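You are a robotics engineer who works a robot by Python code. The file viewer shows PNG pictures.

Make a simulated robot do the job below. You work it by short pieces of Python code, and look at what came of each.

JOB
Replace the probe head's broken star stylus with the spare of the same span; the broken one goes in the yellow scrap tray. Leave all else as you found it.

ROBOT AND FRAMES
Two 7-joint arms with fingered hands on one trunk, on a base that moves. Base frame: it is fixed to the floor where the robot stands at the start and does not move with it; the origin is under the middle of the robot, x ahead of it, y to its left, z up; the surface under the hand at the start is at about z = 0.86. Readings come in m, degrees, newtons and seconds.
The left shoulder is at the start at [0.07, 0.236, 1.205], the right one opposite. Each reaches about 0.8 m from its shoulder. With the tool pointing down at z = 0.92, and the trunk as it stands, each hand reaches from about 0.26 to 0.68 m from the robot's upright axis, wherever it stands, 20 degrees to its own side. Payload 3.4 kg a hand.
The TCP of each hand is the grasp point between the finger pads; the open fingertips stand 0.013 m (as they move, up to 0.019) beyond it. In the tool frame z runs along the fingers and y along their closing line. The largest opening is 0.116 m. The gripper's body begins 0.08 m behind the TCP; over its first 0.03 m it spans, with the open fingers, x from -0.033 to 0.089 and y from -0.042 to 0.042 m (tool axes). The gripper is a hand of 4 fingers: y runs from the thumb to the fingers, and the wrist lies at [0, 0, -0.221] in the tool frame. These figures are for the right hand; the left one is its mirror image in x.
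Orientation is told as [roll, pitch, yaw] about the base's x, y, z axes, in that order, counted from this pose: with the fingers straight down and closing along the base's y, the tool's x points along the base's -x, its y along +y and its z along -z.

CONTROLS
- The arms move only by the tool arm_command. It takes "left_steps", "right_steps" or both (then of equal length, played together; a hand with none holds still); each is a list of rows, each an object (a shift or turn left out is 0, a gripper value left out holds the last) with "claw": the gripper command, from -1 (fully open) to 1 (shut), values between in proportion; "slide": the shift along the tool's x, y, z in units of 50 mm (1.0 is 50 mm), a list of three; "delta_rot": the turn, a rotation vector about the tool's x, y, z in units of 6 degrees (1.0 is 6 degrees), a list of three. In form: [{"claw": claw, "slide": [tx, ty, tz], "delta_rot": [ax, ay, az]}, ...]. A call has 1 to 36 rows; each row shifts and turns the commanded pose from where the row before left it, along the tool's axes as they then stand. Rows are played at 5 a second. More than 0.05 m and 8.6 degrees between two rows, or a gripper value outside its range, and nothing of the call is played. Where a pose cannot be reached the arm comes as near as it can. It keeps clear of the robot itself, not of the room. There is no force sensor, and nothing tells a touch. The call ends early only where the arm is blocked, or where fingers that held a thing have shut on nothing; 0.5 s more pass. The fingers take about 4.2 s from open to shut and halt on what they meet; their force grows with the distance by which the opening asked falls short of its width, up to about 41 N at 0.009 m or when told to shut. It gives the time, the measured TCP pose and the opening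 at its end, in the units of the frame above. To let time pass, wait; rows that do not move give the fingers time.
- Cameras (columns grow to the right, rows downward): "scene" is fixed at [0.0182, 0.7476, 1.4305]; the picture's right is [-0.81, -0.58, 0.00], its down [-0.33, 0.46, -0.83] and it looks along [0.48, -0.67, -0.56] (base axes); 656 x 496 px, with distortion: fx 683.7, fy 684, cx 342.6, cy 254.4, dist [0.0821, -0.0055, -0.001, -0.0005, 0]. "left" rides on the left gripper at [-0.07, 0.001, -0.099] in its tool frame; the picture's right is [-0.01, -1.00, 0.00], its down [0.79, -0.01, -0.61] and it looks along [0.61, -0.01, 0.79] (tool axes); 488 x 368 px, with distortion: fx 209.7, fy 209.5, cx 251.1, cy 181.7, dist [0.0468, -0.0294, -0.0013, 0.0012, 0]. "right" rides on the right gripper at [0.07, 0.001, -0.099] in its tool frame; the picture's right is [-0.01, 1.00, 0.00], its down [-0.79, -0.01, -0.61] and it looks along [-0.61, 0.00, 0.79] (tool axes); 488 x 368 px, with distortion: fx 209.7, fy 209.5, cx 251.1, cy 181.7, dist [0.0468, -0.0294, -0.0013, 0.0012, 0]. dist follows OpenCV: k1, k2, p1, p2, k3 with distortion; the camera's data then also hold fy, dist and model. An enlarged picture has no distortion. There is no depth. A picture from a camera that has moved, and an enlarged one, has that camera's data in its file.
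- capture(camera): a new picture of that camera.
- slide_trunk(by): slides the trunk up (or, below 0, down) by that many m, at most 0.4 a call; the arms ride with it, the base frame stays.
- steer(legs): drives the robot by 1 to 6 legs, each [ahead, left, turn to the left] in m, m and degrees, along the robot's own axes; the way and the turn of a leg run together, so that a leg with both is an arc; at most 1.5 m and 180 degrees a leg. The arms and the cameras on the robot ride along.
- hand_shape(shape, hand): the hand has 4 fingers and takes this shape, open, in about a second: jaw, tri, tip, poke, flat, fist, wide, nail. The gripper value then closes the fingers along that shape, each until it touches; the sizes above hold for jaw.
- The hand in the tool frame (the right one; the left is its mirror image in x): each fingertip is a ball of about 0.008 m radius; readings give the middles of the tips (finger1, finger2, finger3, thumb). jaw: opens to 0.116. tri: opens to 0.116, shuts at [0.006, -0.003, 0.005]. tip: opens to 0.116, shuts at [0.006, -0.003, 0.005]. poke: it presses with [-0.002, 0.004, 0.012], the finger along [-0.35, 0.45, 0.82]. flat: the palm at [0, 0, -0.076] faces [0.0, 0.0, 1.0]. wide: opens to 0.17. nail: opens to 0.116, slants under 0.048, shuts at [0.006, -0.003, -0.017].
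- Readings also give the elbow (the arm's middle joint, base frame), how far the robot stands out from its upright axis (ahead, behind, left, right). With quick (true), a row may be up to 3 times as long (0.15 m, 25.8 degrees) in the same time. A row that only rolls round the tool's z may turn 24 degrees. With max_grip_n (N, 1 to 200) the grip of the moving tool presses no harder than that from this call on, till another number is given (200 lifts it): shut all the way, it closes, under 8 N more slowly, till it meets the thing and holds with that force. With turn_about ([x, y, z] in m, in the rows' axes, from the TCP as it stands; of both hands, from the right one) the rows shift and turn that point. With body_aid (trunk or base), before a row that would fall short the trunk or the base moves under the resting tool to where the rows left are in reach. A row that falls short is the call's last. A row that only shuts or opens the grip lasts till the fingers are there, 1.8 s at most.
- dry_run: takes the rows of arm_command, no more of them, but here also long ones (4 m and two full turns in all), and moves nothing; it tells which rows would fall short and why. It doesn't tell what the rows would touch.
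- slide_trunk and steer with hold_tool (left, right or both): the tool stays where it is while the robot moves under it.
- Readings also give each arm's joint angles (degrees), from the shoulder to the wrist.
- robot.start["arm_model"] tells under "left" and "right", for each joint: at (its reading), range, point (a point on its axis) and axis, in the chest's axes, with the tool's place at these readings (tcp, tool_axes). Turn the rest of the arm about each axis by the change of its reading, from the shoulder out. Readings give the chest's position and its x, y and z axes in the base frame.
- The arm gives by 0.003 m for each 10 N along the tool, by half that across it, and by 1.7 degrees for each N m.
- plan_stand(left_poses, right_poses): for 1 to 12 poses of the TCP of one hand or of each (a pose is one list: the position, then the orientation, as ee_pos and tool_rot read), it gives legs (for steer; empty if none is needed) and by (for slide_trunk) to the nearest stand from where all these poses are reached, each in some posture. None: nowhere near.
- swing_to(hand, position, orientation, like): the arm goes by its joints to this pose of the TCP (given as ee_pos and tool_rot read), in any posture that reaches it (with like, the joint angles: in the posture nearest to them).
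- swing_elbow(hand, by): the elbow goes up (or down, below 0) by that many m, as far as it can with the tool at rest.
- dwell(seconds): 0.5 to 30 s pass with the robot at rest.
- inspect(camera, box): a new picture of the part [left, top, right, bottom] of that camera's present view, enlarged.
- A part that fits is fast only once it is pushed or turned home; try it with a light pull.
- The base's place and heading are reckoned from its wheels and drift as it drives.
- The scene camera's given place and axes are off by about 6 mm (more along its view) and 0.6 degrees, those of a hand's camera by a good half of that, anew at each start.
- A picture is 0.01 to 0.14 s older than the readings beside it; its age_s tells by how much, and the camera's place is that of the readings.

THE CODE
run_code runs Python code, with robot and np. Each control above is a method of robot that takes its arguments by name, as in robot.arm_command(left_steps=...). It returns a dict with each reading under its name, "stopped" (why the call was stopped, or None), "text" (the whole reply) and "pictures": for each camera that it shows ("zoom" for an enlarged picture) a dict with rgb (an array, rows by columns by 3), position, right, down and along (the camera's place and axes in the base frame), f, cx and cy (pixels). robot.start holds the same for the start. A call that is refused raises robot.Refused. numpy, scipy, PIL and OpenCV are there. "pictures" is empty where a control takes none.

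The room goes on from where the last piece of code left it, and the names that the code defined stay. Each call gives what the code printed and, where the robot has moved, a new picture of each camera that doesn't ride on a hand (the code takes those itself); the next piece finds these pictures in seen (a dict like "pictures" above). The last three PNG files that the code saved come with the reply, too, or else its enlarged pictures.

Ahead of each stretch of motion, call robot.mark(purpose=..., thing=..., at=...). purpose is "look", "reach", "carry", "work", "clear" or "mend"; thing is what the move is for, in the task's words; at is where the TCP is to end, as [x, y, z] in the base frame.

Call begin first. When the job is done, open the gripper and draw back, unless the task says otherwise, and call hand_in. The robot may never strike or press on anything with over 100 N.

Request:
begin()

```text
The code runs in /workdir/runs/start0.
t: 0.0
left_ee_pos: [0.2847, 0.3808, 1.2074]
left_tool_rot: [0.0, 0.0, -0.1]
left_opening: 0.1158
left_shape: jaw
left_fingertips: [[-0.0186, 0.0658, 0.0044], [0.0194, 0.0664, 0.0052], [0.0192, -0.0655, 0.0052], [-0.0188, -0.0656, 0.0044]]
left_joint angles: [38.5, 114.5, -3.6, 119.8, -53.0, 109.8, -62.9]
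left_elbow: [0.0226, 0.4855, 1.3086]
right_ee_pos: [0.2847, 0.0204, 1.1625]
right_tool_rot: [0.0, 0.0, -0.1]
right_opening: 0.1159
right_shape: jaw
right_fingertips: [[0.0193, 0.066, 0.0045], [-0.0193, 0.0661, 0.0043], [-0.0187, -0.0657, 0.0049], [0.0198, -0.0654, 0.0048]]
right_joint angles: [96.1, 7.7, -61.1, 110.4, -72.6, 115.2, -161.8]
right_elbow: [0.3426, -0.2481, 1.2474]
trunk travel left (down, up): [-0.712, 0.228]
robot x, y, heading: [0.0049, -0.0021, 0.2]
stands out: [0.407, 0.263, 0.562, 0.314]
chest position: [0.0021, 0.0024, 1.2039]
chest axes: [[1.0, 0.0, -0.0017], [0.0, 1.0, -0.0015], [0.0017, 0.0015, 1.0]]
at 0 s; pictures: scene
```

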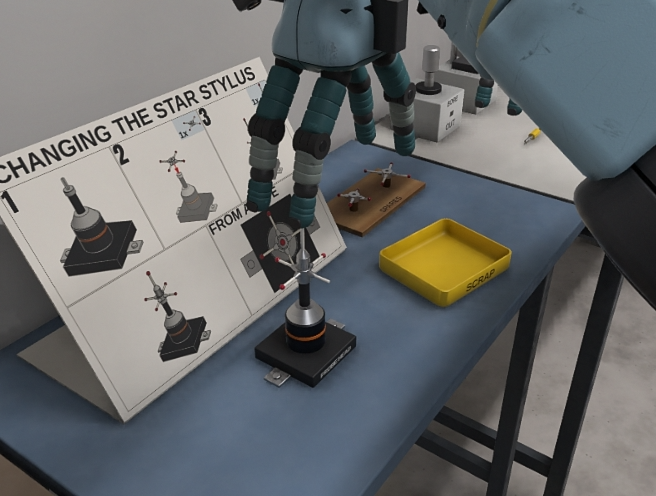

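```python
from PIL import Image
import json
def save(p,name,scale=1):
    im=Image.fromarray(np.asarray(p['rgb']).astype(np.uint8))
    if scale!=1: im=im.resize((int(im.width*scale),int(im.height*scale)),Image.LANCZOS)
    im.save(name)
print(robot.start.keys())
print(robot.start['arm_model'])
L=robot.capture(camera='left'); R=robot.capture(camera='right')
save(L['pictures']['left'],'l.png',2); save(R['pictures']['right'],'r.png',2)
z=robot.inspect(camera='scene',box=[0,50,360,420]); save(z['pictures']['zoom'],'z.png')
print({k:v for k,v in z['pictures']['zoom'].items() if k!='rgb'}, z['pictures']['zoom']['rgb'].shape)
print({k:v for k,v in L['pictures']['left'].items() if k!='rgb'})
print(z['text'])
```

```text
dict_keys(['stopped', 'text', 't', 'left_ee_pos', 'left_tool_rot', 'left_opening', 'left_shape', 'left_fingertips', 'left_joint angles', 'left_elbow', 'right_ee_pos', 'right_tool_rot', 'right_opening', 'right_shape', 'right_fingertips', 'right_joint angles', 'right_elbow', 'trunk travel left (down, up)', 'robot x, y, heading', 'stands out', 'chest position', 'chest axes', 'pictures', 'arm_model'])
{'left': {'at': [38.47, 114.47, -3.6, 119.78, -52.96, 109.78, -62.91], 'range': [[-66.0, 170.0], [-23.0, 147.0], [-147.0, 147.0], [2.0, 144.0], [-164.0, 164.0], [-115.0, 115.0], [-172.0, 172.0]], 'point': [[0.0679, 0.1674, 0.0005], [0.0679, 0.2343, 0.0006], [0.0467, 0.309, 0.0272], [0.0207, 0.4838, 0.1061], [0.1071, 0.4651, 0.1554], [0.2798, 0.3763, 0.2255], [0.2799, 0.3764, 0.1705]], 'axis': [[0.0, -1.0, -0.0015], [0.7818, -0.0009, 0.6235], [0.2583, -0.9097, -0.3252], [0.5172, 0.4145, -0.7487], [-0.8365, 0.43, -0.3398], [0.4562, 0.8899, 0.0033], [-0.0028, -0.0022, 1.0]], 'slides': [False, False, False, False, False, False, False], 'tcp': [0.2804, 0.3768, 0.0041], 'tool_axes':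 [[-1.0, 0.0009, -0.0028], [0.0009, 1.0, 0.0022], [0.0028, 0.0022, -1.0]]}, 'right': {'at': [96.11, 7.67, -61.07, 110.44, -72.61, 115.16, -161.75], 'range': [[-66.0, 170.0], [-23.0, 147.0], [-147.0, 147.0], [2.0, 144.0], [-164.0, 164.0], [-115.0, 115.0], [-172.0, 172.0]], 'point': [[0.0679, -0.171, 0.0], [0.0679, -0.2379, -0.0001], [0.1488, -0.2488, 0.0086], [0.3392, -0.2496, 0.0433], [0.3387, -0.1611, 0.0925], [0.28, 0.0162, 0.1805], [0.2802, 0.0163, 0.1255]], 'axis': [[0.0, -1.0, -0.0015], [0.1081, 0.0015, -0.9941], [0.9852, -0.1336, 0.107], [-0.1588, -0.4807, 0.8624], [-0.2843, 0.8587, 0.4263], [-0.9497, -0.313, -0.0029], [0.0024, 0.0021, -1.0]], 'slides': [False, False, False, False, False, False, False], 'tcp': [0.2806, 0.0166, -0.0409], 'tool_axes': [[-1.0, 0.0001, -0.0024], [0.0001, 1.0, 0.0021], [0.0024, 0.0021, -1.0]]}}
{'position': array([0.0182, 0.7476, 1.4305]), 'right': array([-0.8149, -0.5797,  0.    ]), 'down': array([-0.3255,  0.4576, -0.8274]), 'along': array([ 0.4796, -0.6742, -0.5616]), 'f': 933.4, 'cx': 461.9, 'cy': 276.5, 'age_s': 0.047} (502, 656, 3)
{'position': array([0.3546, 0.3819, 1.3046]), 'right': array([ 8.5e-03, -1.0e+00, -8.0e-04]), 'down': array([-0.7948, -0.0071,  0.6069]), 'along': array([-0.6069, -0.0045, -0.7948]), 'f': 209.7, 'cx': 251.1, 'cy': 181.7, 'fy': 209.5, 'dist': array([ 0.0468, -0.0294, -0.0013,  0.0012,  0.    ]), 'model': 'radial', 'age_s': 0.043}
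1.37 times; it has an f, cx and cy of its own
at 0 s; pictures: l.png, r.png, z.png
```

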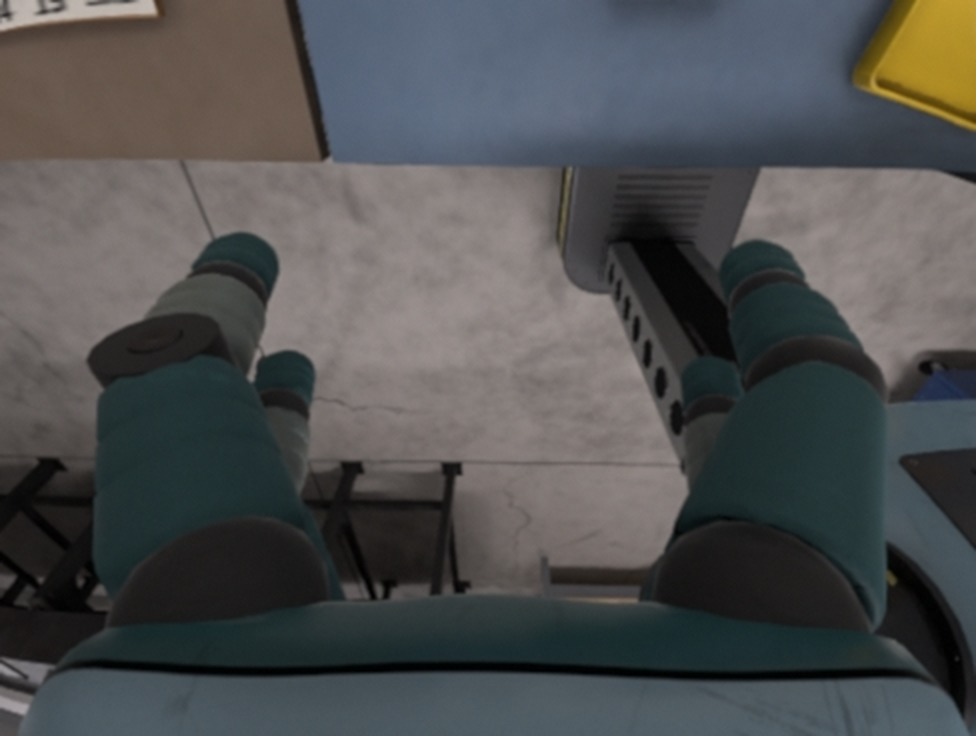

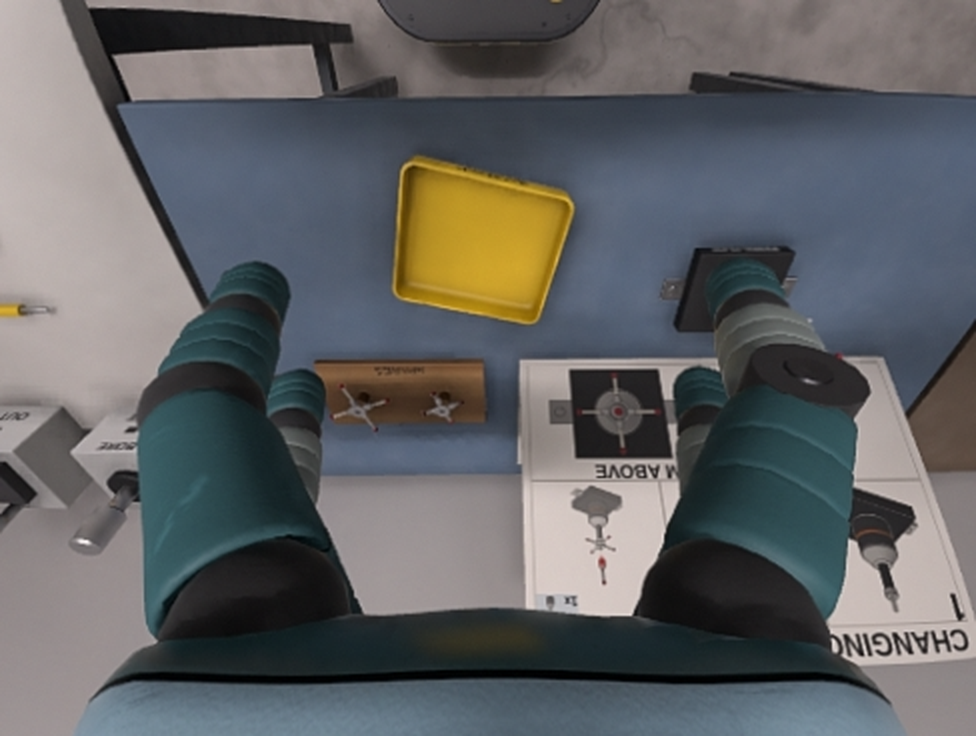

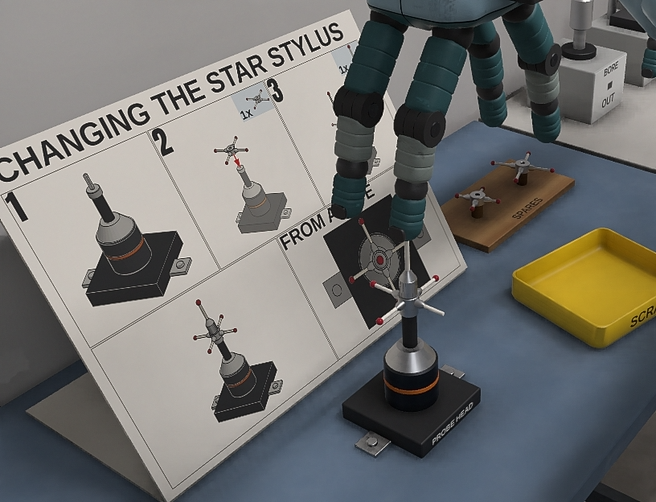

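```python
def zoom(cam,box,name=None,scale=1):
    z=robot.inspect(camera=cam,box=box); p=z['pictures']['zoom']
    if name: save(p,name,scale)
    return p
z1=zoom('scene',[250,215,360,325],'z1.png',1.5)
z2=zoom('scene',[140,95,280,235],'z2.png',1.5)
z3=zoom('scene',[120,260,230,370],'z3.png',1.5)
print(z1['rgb'].shape)
```

```text
(502, 656, 3)
at 0 s; pictures: z1.png, z2.png, z3.png
```

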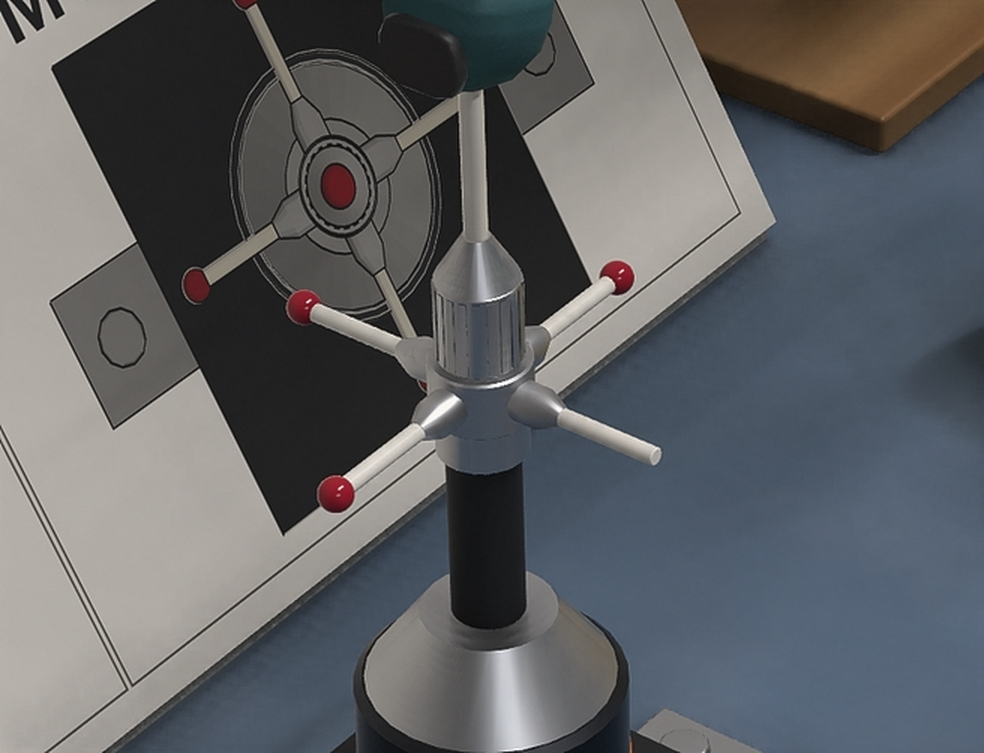

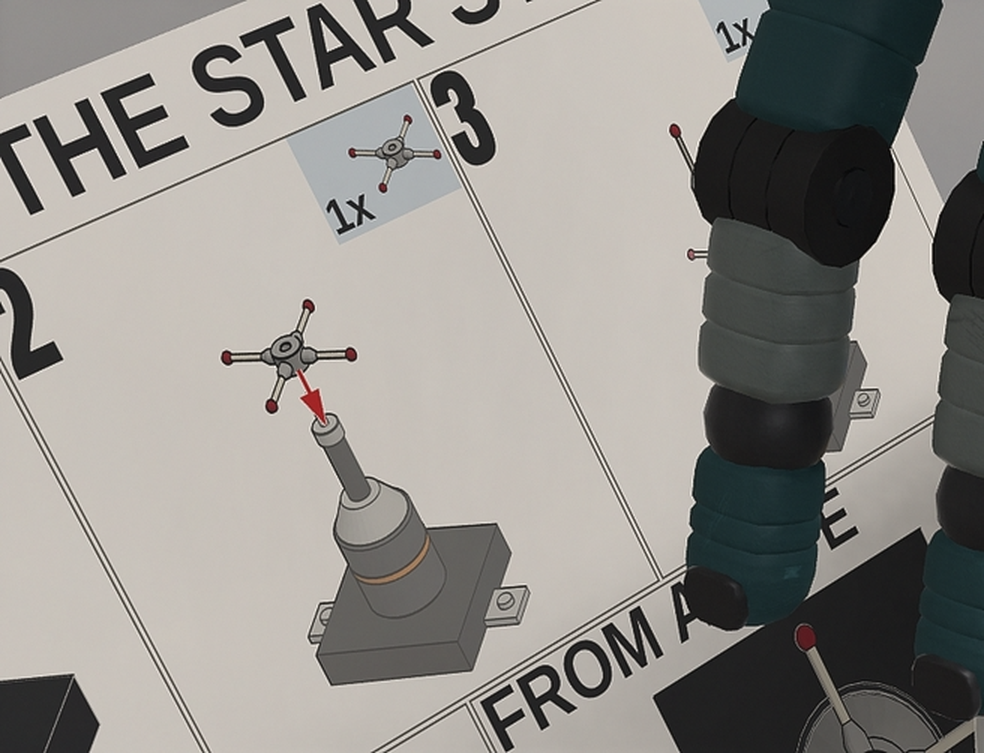

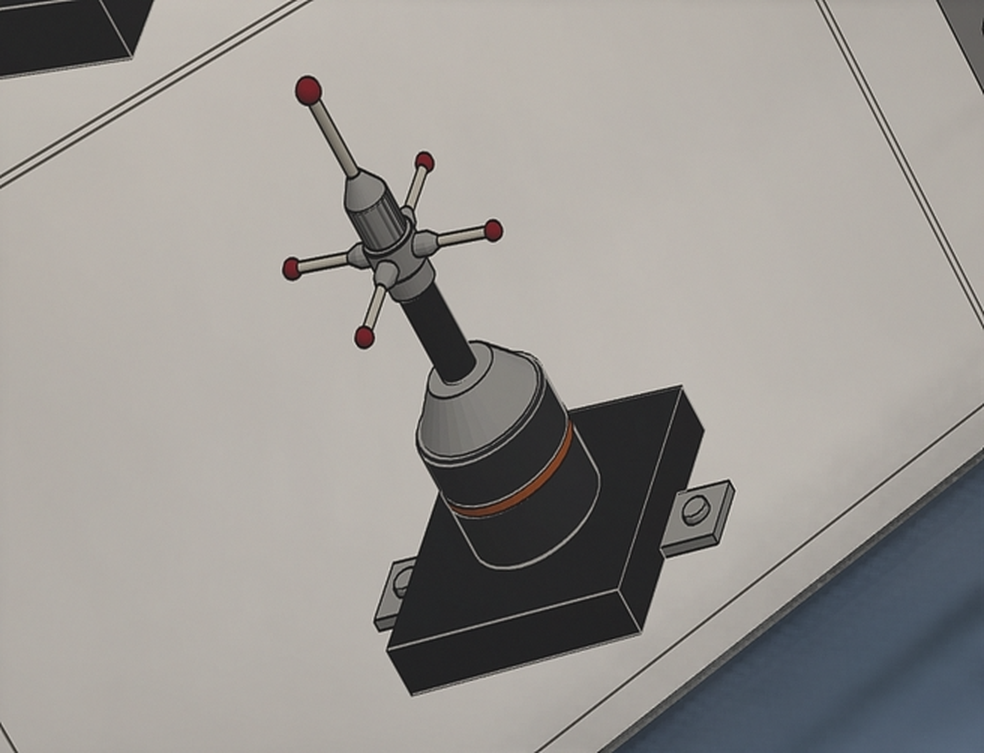

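```python
z4=zoom('scene',[40,165,150,275],'z1.png',1.5)
z5=zoom('scene',[320,145,430,245],'z2.png',1.5)
z6=zoom('right',[255,175,375,310],'z3.png',1.5)
print(z6['rgb'].shape)
```

```text
(372, 488, 3)
at 0 s; pictures: z1.png, z2.png, z3.png
```

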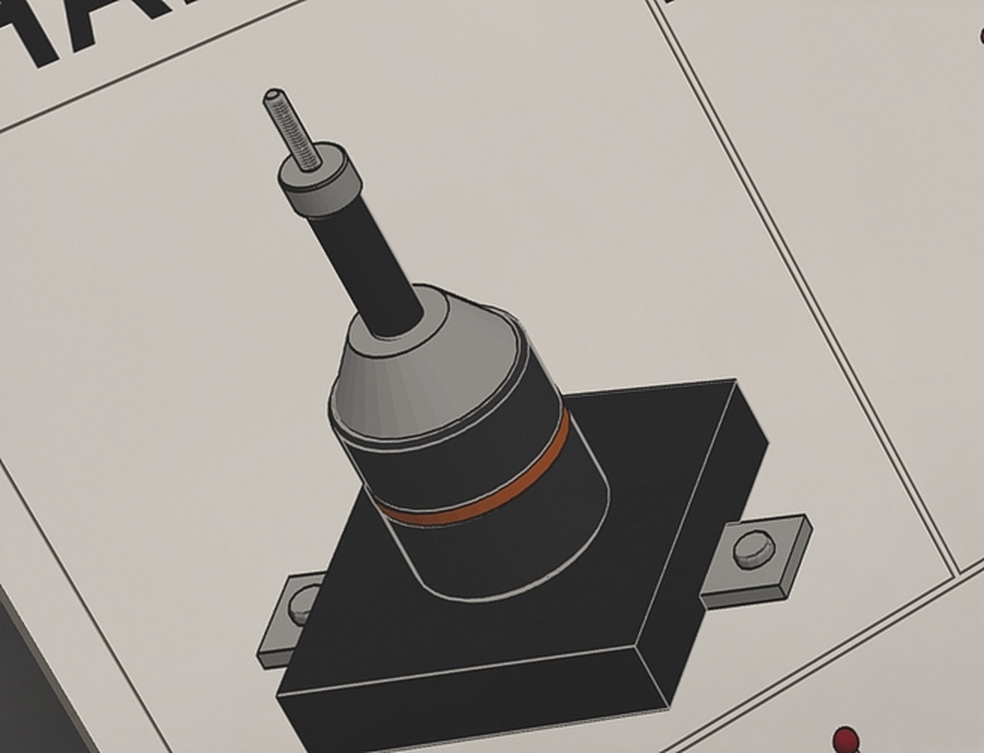

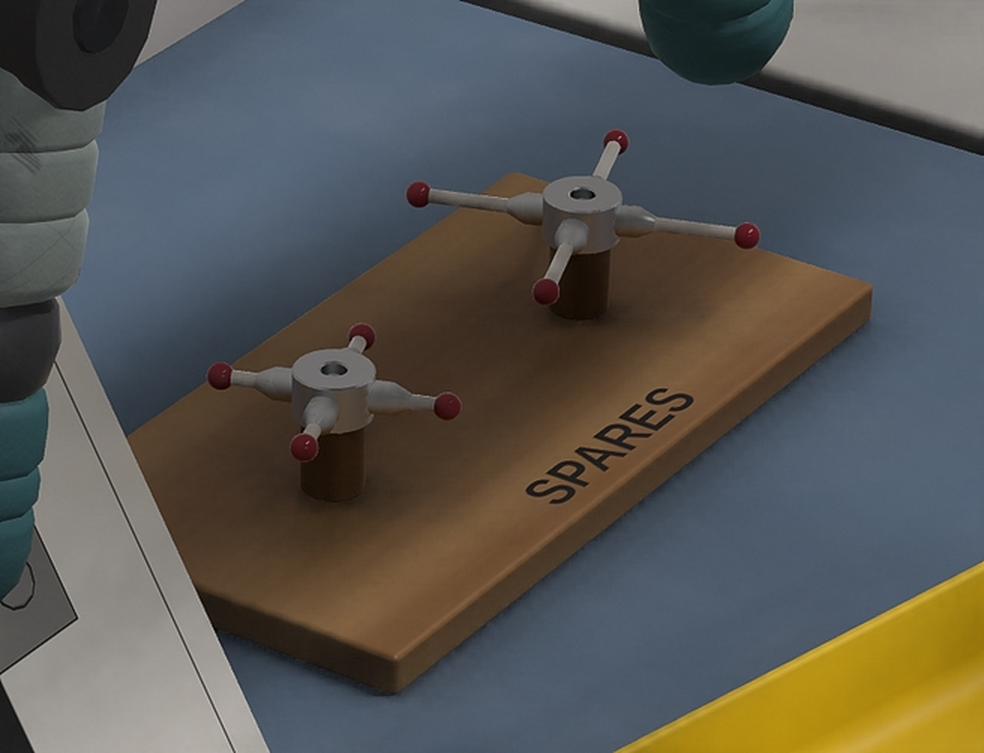

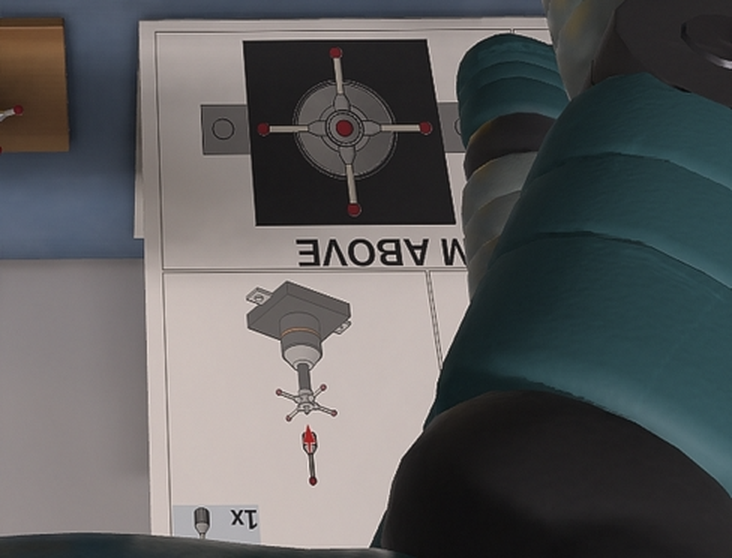

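```python
z7=zoom('right',[260,235,340,310],None); Image.fromarray(z7['rgb']).rotate(180).resize((976,744),Image.LANCZOS).save('z1.png')
z8=zoom('right',[160,170,245,230],'z2.png',2)
z9=zoom('scene',[245,270,375,400],'z3.png',1.5)
for p in (z1,z5,z8,z9): print({k:v for k,v in p.items() if k!='rgb'})
```

```text
{'position': array([0.0182, 0.7476, 1.4305]), 'right': array([-0.8149, -0.5797,  0.    ]), 'down': array([-0.3255,  0.4576, -0.8274]), 'along': array([ 0.4796, -0.6742, -0.5616]), 'f': 3120.6, 'cx': 499.1, 'cy': 179.7, 'age_s': 0.047}
{'position': array([0.0182, 0.7476, 1.4305]), 'right': array([-0.8149, -0.5797,  0.    ]), 'down': array([-0.3255,  0.4576, -0.8274]), 'along': array([ 0.4796, -0.6742, -0.5616]), 'f': 3439.9, 'cx': 165.1, 'cy': 548.7, 'age_s': 0.047}
{'position': array([0.2133, 0.0204, 1.2611]), 'right': array([ 8.8e-03,  1.0e+00, -3.0e-04]), 'down': array([ 0.7964, -0.0068,  0.6048]), 'along': array([ 0.6048, -0.0056, -0.7964]), 'f': 1211.8, 'cx': 523.1, 'cy': 80.5, 'age_s': 0.055}
{'position': array([0.0182, 0.7476, 1.4305]), 'right': array([-0.8149, -0.5797,  0.    ]), 'down': array([-0.3255,  0.4576, -0.8274]), 'along': array([ 0.4796, -0.6742, -0.5616]), 'f': 2648.8, 'cx': 453.7, 'cy': -60.6, 'age_s': 0.047}
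at 0 s; pictures: z1.png, z2.png, z3.png
```

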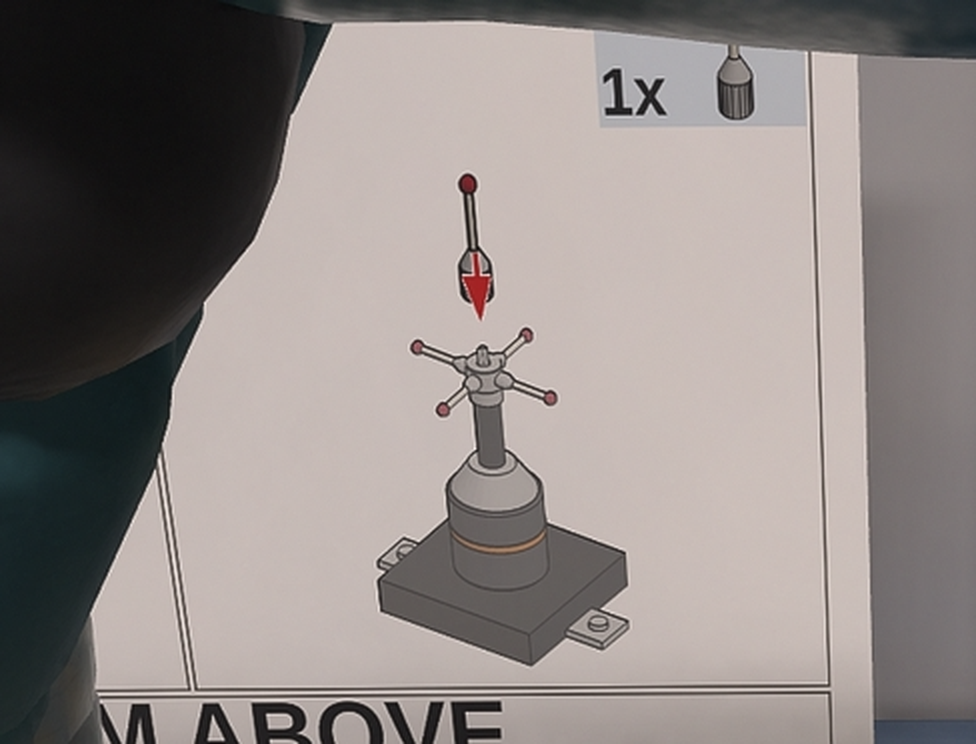

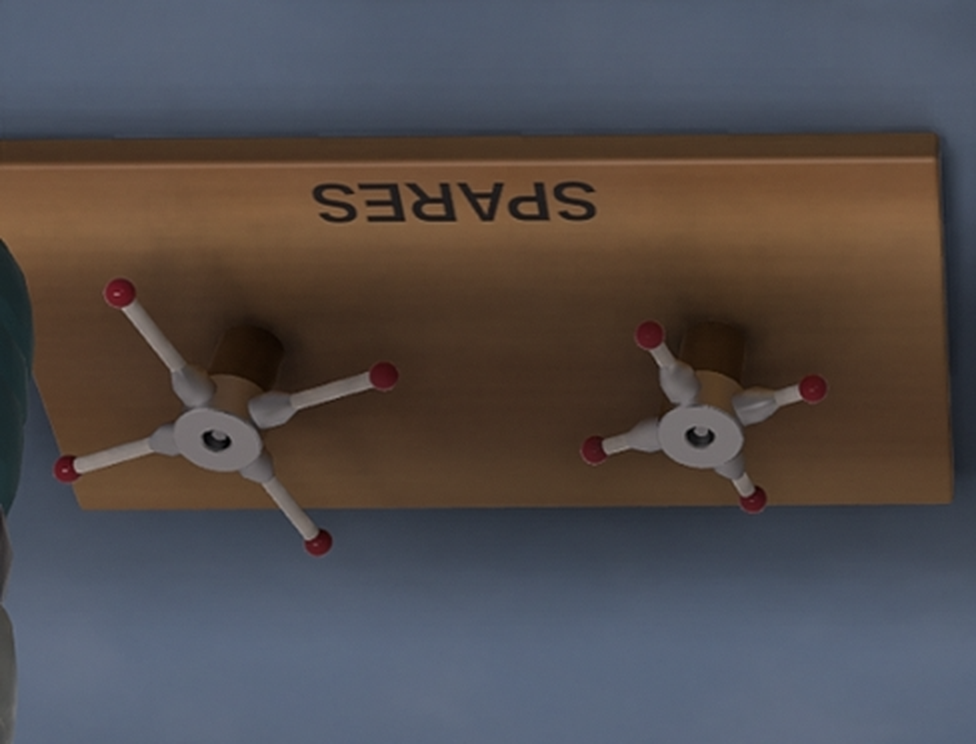

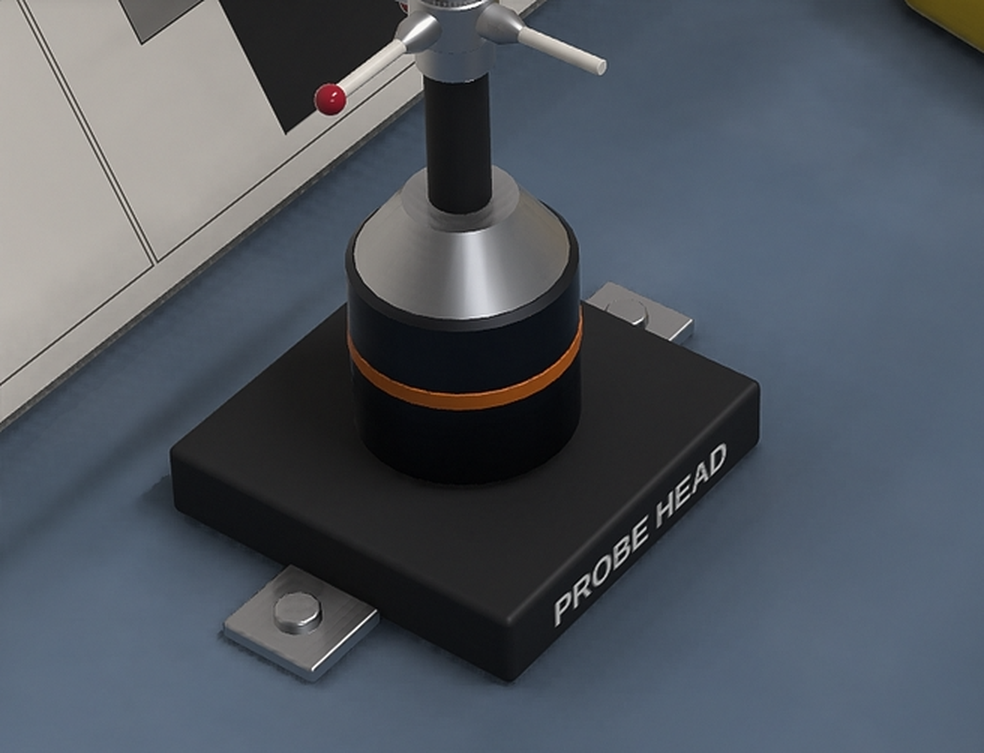

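```python
import cv2
from scipy.spatial.transform import Rotation as Rot
from scipy.optimize import least_squares
from scipy import ndimage as ndi
np.set_printoptions(precision=4,suppress=True,linewidth=160)
def camR(p):
    M=np.array([p['right'],p['down'],p['along']],float).T
    U,_,Vt=np.linalg.svd(M); return U@Vt
def nrm(p,u,v):
    if 'dist' in p:
        K=np.array([[p['f'],0,p['cx']],[0,p.get('fy',p['f']),p['cy']],[0,0,1]])
        x,y=cv2.undistortPoints(np.array([[[u,v]]],float),K,np.array(p['dist']))[0,0]
    else: x,y=(u-p['cx'])/p['f'],(v-p['cy'])/p['f']
    return np.array([x,y,1.])
def ray(p,u,v,s=1):
    if s!=1: u=(u+.5)/s-.5; v=(v+.5)/s-.5
    d=camR(p)@nrm(p,u,v); return np.array(p['position'],float),d/np.linalg.norm(d)
def atz(r,z): o,d=r; return o+d*(z-o[2])/d[2]
def tri(rs):
    A=np.zeros((3,3));b=np.zeros(3)
    for o,d in rs:
        P=np.eye(3)-np.outer(d,d);A+=P;b+=P@o
    x=np.linalg.solve(A,b)
    return x,[float(np.linalg.norm(np.cross(x-o,d))) for o,d in rs]
def proj(p,X,s=1):
    c=camR(p).T@(np.array(X)-p['position'])
    if 'dist' in p:
        K=np.array([[p['f'],0,p['cx']],[0,p.get('fy',p['f']),p['cy']],[0,0,1]])
        uv=cv2.projectPoints(c[None],np.zeros(3),np.zeros(3),K,np.array(p['dist']))[0][0,0]
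    else: uv=np.array([c[0]/c[2]*p['f']+p['cx'],c[1]/c[2]*p['f']+p['cy']])
    return (uv+.5)*s-.5
def reds(p,minA=15):
    a=p['rgb'].astype(float)
    m=(a[...,0]>a[...,1]*1.8+8)&(a[...,0]>a[...,2]*1.5+5)&(a[...,2]>a[...,1]*0.85)
    m=ndi.binary_fill_holes(ndi.binary_closing(m,iterations=1))
    lab,n=ndi.label(m);out=[]
    for i in range(1,n+1):
        ys,xs=np.nonzero(lab==i)
        if len(xs)>=minA:
            (cx,cy),r=cv2.minEnclosingCircle(np.c_[xs,ys].astype(np.float32))
            out.append((round(cx,2),round(cy,2),round(r,2),len(xs),round(xs.mean(),2),round(ys.mean(),2)))
    return out
for n,p in (('z1',z1),('z5',z5),('z8',z8)): print(n,*reds(p),sep='\n ')
print('big hub',tri([ray(z5,582,194,1.5),ray(z8,216,439,2)]))
print('small hub',tri([ray(z5,333,369,1.5),ray(z8,699,436,2)]))
print('board corner top',tri([ray(z5,398,660,1.5),ray(z8,938,158,2)]))
print('board corner bot',tri([ray(z5,398,694,1.5),ray(z8,936,133,2)]))
for uv in [(175,507),(513,684),(759,440)]: print(atz(ray(z9,*uv,1.5),0.86))
```

```text
z1
 (163.5, 1.0, 5.5, 35, np.float64(163.14), np.float64(2.2))
 (226.16, 123.64, 13.67, 468, np.float64(225.68), np.float64(123.66))
 (411.21, 184.56, 10.81, 291, np.float64(412.55), np.float64(183.47))
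 (130.38, 189.76, 10.33, 270, np.float64(130.44), np.float64(189.93))
 (202.62, 204.25, 10.87, 301, np.float64(201.18), np.float64(203.47))
 (223.5, 328.27, 12.28, 433, np.float64(223.94), np.float64(328.83))
z5
 (410.61, 94.14, 7.32, 101, np.float64(411.61), np.float64(92.13))
 (279.0, 129.33, 7.92, 181, np.float64(278.54), np.float64(129.36))
 (497.79, 156.79, 7.89, 185, np.float64(497.78), np.float64(156.4))
 (363.5, 194.2, 8.01, 169, np.float64(363.56), np.float64(193.07))
 (241.0, 223.5, 7.83, 111, np.float64(241.92), np.float64(221.38))
 (146.5, 250.0, 8.2, 181, np.float64(145.99), np.float64(249.56))
 (298.0, 270.57, 8.36, 193, np.float64(297.89), np.float64(269.96))
 (202.0, 298.0, 8.6, 219, np.float64(202.07), np.float64(297.62))
z8
 (59.5, 146.0, 7.16, 158, np.float64(59.52), np.float64(145.85))
 (324.34, 166.97, 6.66, 132, np.float64(324.13), np.float64(167.27))
 (191.5, 187.0, 6.8, 137, np.float64(191.5), np.float64(187.45))
 (406.0, 193.75, 6.6, 129, np.float64(406.16), np.float64(194.05))
 (296.87, 224.69, 6.11, 103, np.float64(296.11), np.float64(224.84))
 (33.21, 234.28, 6.4, 106, np.float64(32.28), np.float64(234.63))
 (376.0, 249.0, 6.08, 87, np.float64(376.64), np.float64(250.24))
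 (158.83, 270.83, 6.22, 95, np.float64(159.32), np.float64(271.36))
big hub (array([ 0.5698, -0.1594,  0.8864]), [0.0004233244189349177, 0.000423324418935043])
small hub (array([ 0.568 , -0.0563,  0.8882]), [0.0005149382853365357, 0.0005149382853365009])
board corner top (array([ 0.5161, -0.005 ,  0.8598]), [0.0006940133447983604, 0.0006940133447983903])
board corner bot (array([ 0.5163, -0.0058,  0.8509]), [0.0006052294015366973, 0.0006052294015368158])
[0.4626 0.3055 0.86  ]
[0.3738 0.3053 0.86  ]
[0.3748 0.2175 0.86  ]
at 0 s; pictures: none, as the robot has not moved
```

```python
big=[((497.8,156.8),(59.5,146.0)),((363.5,194.2),(191.5,187.0)),((279,129.3),(158.8,270.8)),((410.6,94.1),(33.2,234.3))]
sm=[((298,270.6),(324.3,167)),((202,298),(406,193.75)),((146.5,250),(376,249)),((241,223.5),(296.9,224.7))]
for S in (big,sm):
    P=np.array([tri([ray(z5,*a),ray(z8,*b)])[0] for a,b in S]); print(P, P.mean(0), np.linalg.norm(P[0]-P[2]),np.linalg.norm(P[1]-P[3]), np.degrees(np.arctan2(*(P[2]-P[0])[1::-1])),np.degrees(np.arctan2(*(P[1]-P[3])[1::-1])))
z10=zoom('right',[320,110,440,200],'z1.png',2)
z11=zoom('right',[180,65,300,170],'z2.png',2)
z12=zoom('scene',[370,205,520,315],'z3.png',1.5)
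for zz in (0.96,0.97,0.98,0.99,1.0,1.01):
    P=np.array([atz(ray(z1,*uv),zz) for uv in [(411.2,184.5),(202.6,204.25),(223.5,328.3)]])
    c=(P[0]+P[2])/2
    print(zz,c,np.linalg.norm(P[0]-P[2]),np.linalg.norm(P[1]-c),np.degrees(np.arctan2(*(P[2]-P[0])[1::-1])),np.degrees(np.arctan2(*(P[1]-c)[1::-1])))
```

```text
[[ 0.5337 -0.173   0.8809]
 [ 0.5558 -0.1223  0.8818]
 [ 0.6057 -0.1456  0.8817]
 [ 0.5837 -0.1965  0.8807]] [ 0.5697 -0.1593  0.8813] 0.07696972759694234 0.07926736536983638 20.817872626410757 110.60676035049083
[[ 0.5441 -0.065   0.8829]
 [ 0.5589 -0.0321  0.8833]
 [ 0.5916 -0.0474  0.8831]
 [ 0.5769 -0.0803  0.8829]] [ 0.5679 -0.0562  0.8831] 0.050600744099984656 0.05146269156129816 20.30750613236734 110.4409612910052
0.96 [0.4379 0.2376 0.96  ] 0.07865516970608406 0.039537071697550705 89.99854679907861 0.32649502115315016
0.97 [0.429  0.2484 0.97  ] 0.07698343389936606 0.03869675136391521 89.99854679907864 0.3264950211532351
0.98 [0.42   0.2593 0.98  ] 0.0753116980926479 0.03785643103027965 89.9985467990786 0.3264950211531983
0.99 [0.4111 0.2701 0.99  ] 0.0736399622859299 0.03701611069664415 89.99854679907862 0.3264950211532881
1.0 [0.4022 0.2809 1.    ] 0.07196822647921183 0.036175790363008595 89.99854679907861 0.326495021153031
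1.01 [0.3933 0.2918 1.01  ] 0.07029649067249384 0.03533547002937315 89.9985467990786 0.32649502115330065
at 0 s; pictures: z1.png, z2.png, z3.png
```

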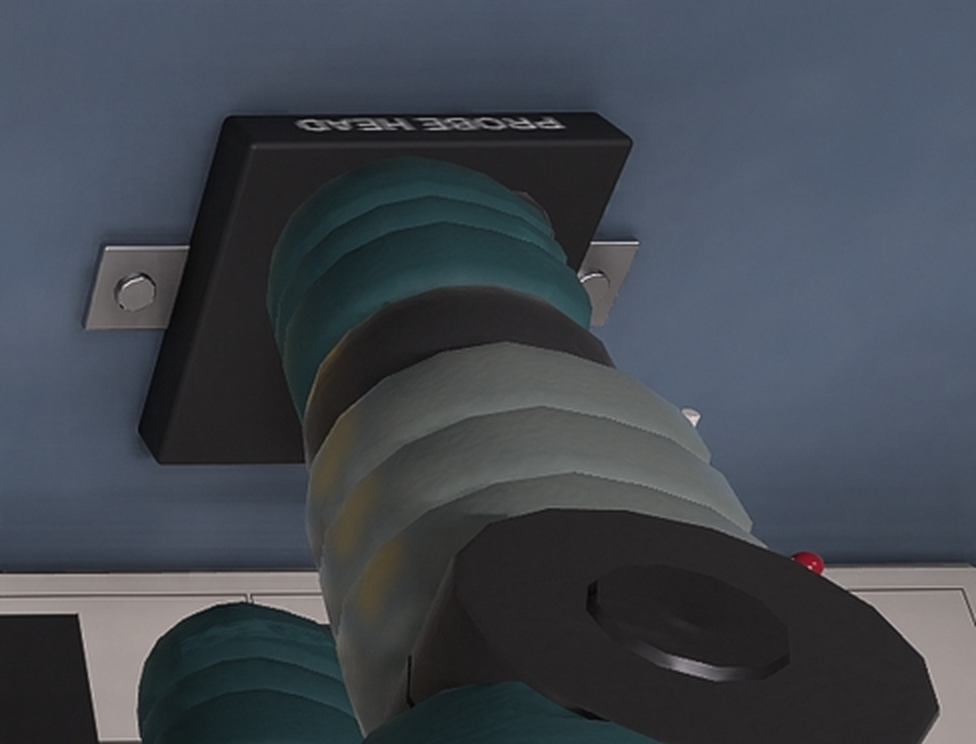

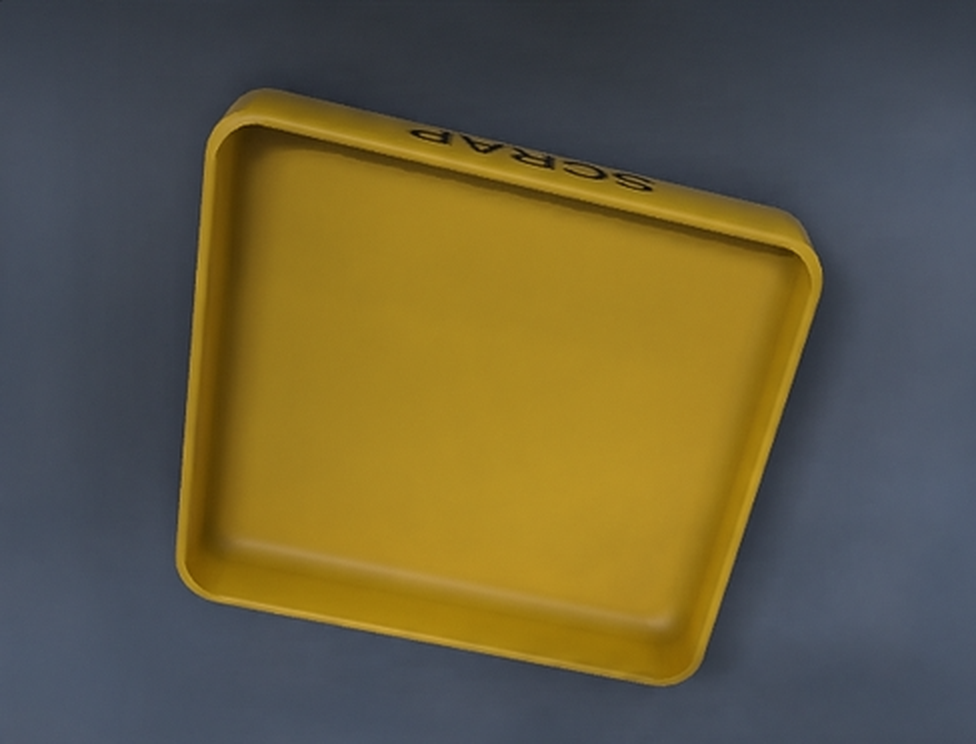

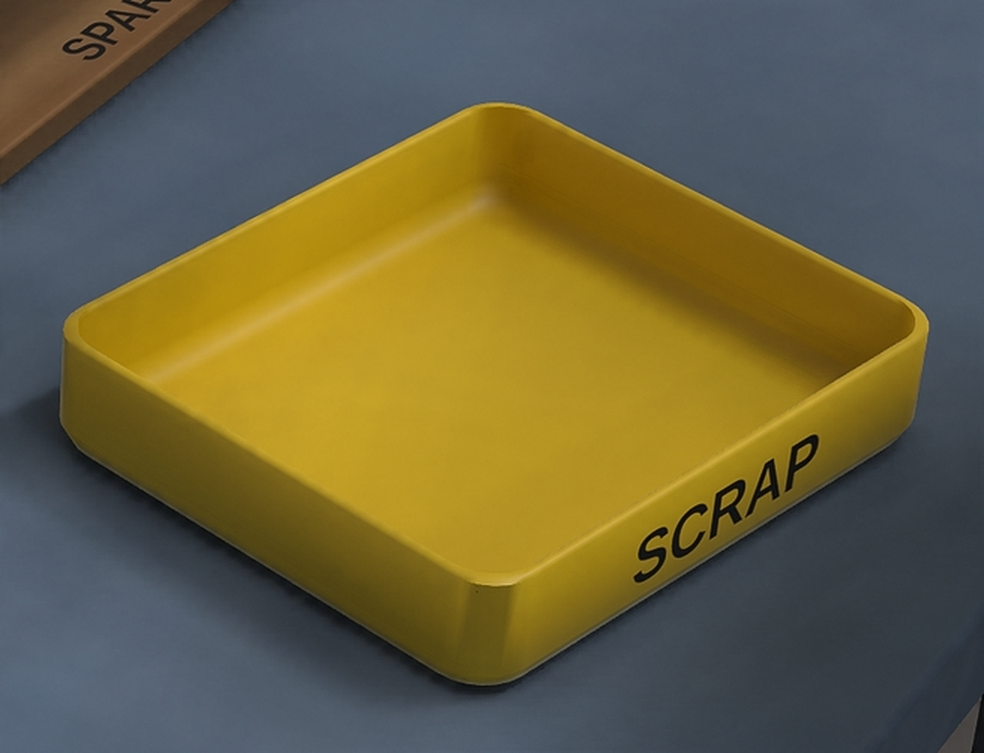

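```python
print('broken tip',tri([ray(z1,655,456,1.5),ray(z10,690,413,2)]))
print('+y ball',tri([ray(z1,223.5,328.3),ray(z10,806,566,2)]))
print('base top corner -x+y',tri([ray(z9,513,622,1.5),ray(z10,632,142,2)]))
print('base top corner -x-y',tri([ray(z9,759,383,1.5),ray(z10,252,145,2)]))
print('base bot corner -x+y',tri([ray(z9,513,684,1.5),ray(z10,598,112,2)]))
print('base bot corner -x-y',tri([ray(z9,759,441,1.5),ray(z10,228,116,2)]))
print('bolt',tri([ray(z9,626,311,1.5),ray(z10,137,293,2)]))
print('tray')
for a,b in [((928,325),(215,122)),((490,585),(818,255)),((64,325),(692,680)),((500,101),(184,590))]:
    print(tri([ray(z12,*a,1.5),ray(z11,*b,2)]))
S0=robot.start['pictures']['scene']; R0=R['pictures']['right']
print('card bottom right',tri([ray(S0,346,249),ray(R0,520,360,2)]))
print('card bottom left',tri([ray(S0,124,422),ray(R0,886,358,2)]))
print('card top right', [atz(ray(S0,261,58),zz) for zz in (1.0,1.05,1.1)])
# heights along axis
def axis_z(r,xy):
    o,d=r; t=np.dot(np.array(xy)-o[:2],d[:2])/np.dot(d[:2],d[:2]); return o+t*d
ax=(0.424,0.254)
for n,uv in dict(shaft_top=(470,92),cone_top=(477,238),knurl_top=(478,277),knurl_bot=(480,356),hub_top=(481,360),hub_bot=(483,412),collar_bot=(484,446)).items():
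    print(n,axis_z(ray(z1,*uv,1.5),ax))
d=np.linalg.norm(np.array([*ax,0.98])-z1['position']); s=d/z1['f']/1.5
print('knurl d',(524-433)*s,'hub d',(535-427)*s,'shaft',(488-464)*s,'ball',37*s)
```

```text
broken tip (array([0.3874, 0.256 , 0.9773]), [0.000770899926809104, 0.0007708999268091343])
+y ball (array([0.4232, 0.2941, 0.9777]), [0.0008089153648503548, 0.0008089153648504321])
base top corner -x+y (array([0.3787, 0.2997, 0.8705]), [0.0009869754167526627, 0.0009869754167525985])
base top corner -x-y (array([0.3795, 0.2115, 0.8698]), [0.0004977916023048462, 0.0004977916023048611])
base bot corner -x+y (array([0.3784, 0.3004, 0.8539]), [0.0007120268311196956, 0.0007120268311197054])
base bot corner -x-y (array([0.3791, 0.2116, 0.8535]), [0.00039520904107636235, 0.00039520904107628597])
bolt (array([0.424 , 0.1984, 0.859 ]), [0.00017535552026596755, 0.00017535552026579716])
tray
(array([ 0.2956, -0.0638,  0.8762]), [0.0006477151811317997, 0.0006477151811318535])
(array([0.3263, 0.081 , 0.8806]), [0.000714439744109207, 0.0007144397441091781])
(array([0.446 , 0.0547, 0.8828]), [9.091199286865006e-05, 9.09119928684823e-05])
(array([ 0.4174, -0.0909,  0.8781]), [0.0003307790492942463, 0.0003307790492941175])
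card bottom right (array([0.5168, 0.0385, 0.8527]), [0.0006793815960545191, 0.0006793815960546236])
card bottom left (array([0.5122, 0.4625, 0.8602]), [0.001104612080486304, 0.0011046120804865543])
card top right [array([ 0.901, -0.224,  1.   ]), array([ 0.7985, -0.1111,  1.05  ]), array([0.6959, 0.0017, 1.1   ])]
shaft_top [0.4242 0.2541 1.0323]
cone_top [0.424  0.254  1.0041]
knurl_top [0.4241 0.2541 0.9964]
knurl_bot [0.4242 0.2542 0.9805]
hub_top [0.4241 0.2541 0.9797]
hub_bot [0.4241 0.2541 0.969 ]
collar_bot [0.4242 0.2541 0.9619]
knurl d 0.015199410365842499 hub d 0.018038860653966923 shaft 0.0040086357008815385 ball 0.006179980038859038
at 0 s; pictures: none, as the robot has not moved
```

```python
L0=L['pictures']['left']
print('table edge',atz(ray(R0,300,99,2),0.855),atz(ray(R0,800,93,2),0.855),atz(ray(L0,340,162,2),0.855),atz(ray(L0,900,170,2),0.855))
for zz in (0.0,0.1,0.2,0.3):
    print(zz,'base front',atz(ray(R0,490,43,2),zz),atz(ray(R0,380,3,2),zz),atz(ray(R0,598,3,2),zz),'L', atz(ray(L0,562,200,2),zz),atz(ray(L0,600,292,2),zz))
print('legs',atz(ray(R0,392,78,2),0),atz(ray(R0,692,74,2),0))
za=zoom('right',[130,0,420,80],'z1.png',2)
print(robot.plan_stand(right_poses=[[0.424,0.255,0.98,0,0,45],[0.424,0.255,1.03,0,0,45],[0.57,-0.159,0.886,0,0,-25],[0.37,0,0.88,0,0,0]],left_poses=[[0.424,0.255,0.995,0,0,0]]))
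AM=robot.start['arm_model']
def fk(hand,q,chest=None):
    m=AM[hand]; T=np.eye(4); pts=[]
    for i in range(7):
        a=np.array(m['axis'][i]);a/=np.linalg.norm(a);p=np.array(m['point'][i])
        pts.append((T@np.r_[p,1])[:3])
        Ri=Rot.from_rotvec(a*np.radians(q[i]-m['at'][i])).as_matrix()
        Ti=np.eye(4);Ti[:3,:3]=Ri;Ti[:3,3]=p-Ri@p;T=T@Ti
    P=(T@np.r_[m['tcp'],1])[:3]; Rm=T[:3,:3]@np.array(m['tool_axes']).T
    pts=np.array(pts)
    if chest is not None: P=P+chest; pts=pts+chest
    return P,Rm,pts
R_0=np.diag([-1.,1,-1])
def toolR(rpy): return Rot.from_euler('xyz',rpy,degrees=True).as_matrix()@R_0
m=AM['left'];pt=np.array(m['point']);print(np.linalg.norm(pt[3]-pt[1]),np.linalg.norm(pt[5]-pt[3]))
for e in (2,20,40,60,90): 
    q=np.array(m['at']);q[3]=e;_,_,pp=fk('left',q);print(e,np.linalg.norm(pp[5]-pp[1]))
```

```text
table edge [ 0.2503 -0.1449  0.855 ] [0.2505 0.2586 0.855 ] [0.258  0.5405 0.855 ] [ 0.254  -0.0084  0.855 ]
0.0 base front [ 0.2199 -0.0107  0.    ] [ 0.1463 -0.2572  0.    ] [0.1514 0.2345 0.    ] L [-0.0223  0.2024  0.    ] [-0.3267  0.042   0.    ]
0.1 base front [ 0.2193 -0.0082  0.1   ] [ 0.1517 -0.2352  0.1   ] [0.1563 0.2176 0.1   ] L [0.0066 0.2162 0.1   ] [-0.2745  0.0681  0.1   ]
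0.2 base front [ 0.2188 -0.0058  0.2   ] [ 0.157  -0.2132  0.2   ] [0.1612 0.2006 0.2   ] L [0.0355 0.2299 0.2   ] [-0.2223  0.0941  0.2   ]
0.3 base front [ 0.2183 -0.0033  0.3   ] [ 0.1623 -0.1912  0.3   ] [0.1661 0.1836 0.3   ] L [0.0644 0.2437 0.3   ] [-0.17    0.1202  0.3   ]
legs [ 0.2857 -0.2536  0.    ] [0.2861 0.4809 0.    ]
{'stopped': None, 'text': 'legs: [[0.075, 0.15, 0.0]]\nby: 0.0', 'legs': [[0.075, 0.15, 0.0]], 'by': 0.0, 'pictures': {}}
0.2749697074224723 0.3048695130707562
2 0.5779008926176306
20 0.5782056626690271
40 0.5619029859803749
60 0.528579149825831
90 0.4490540268104911
at 0 s; pictures: scene, z1.png
```

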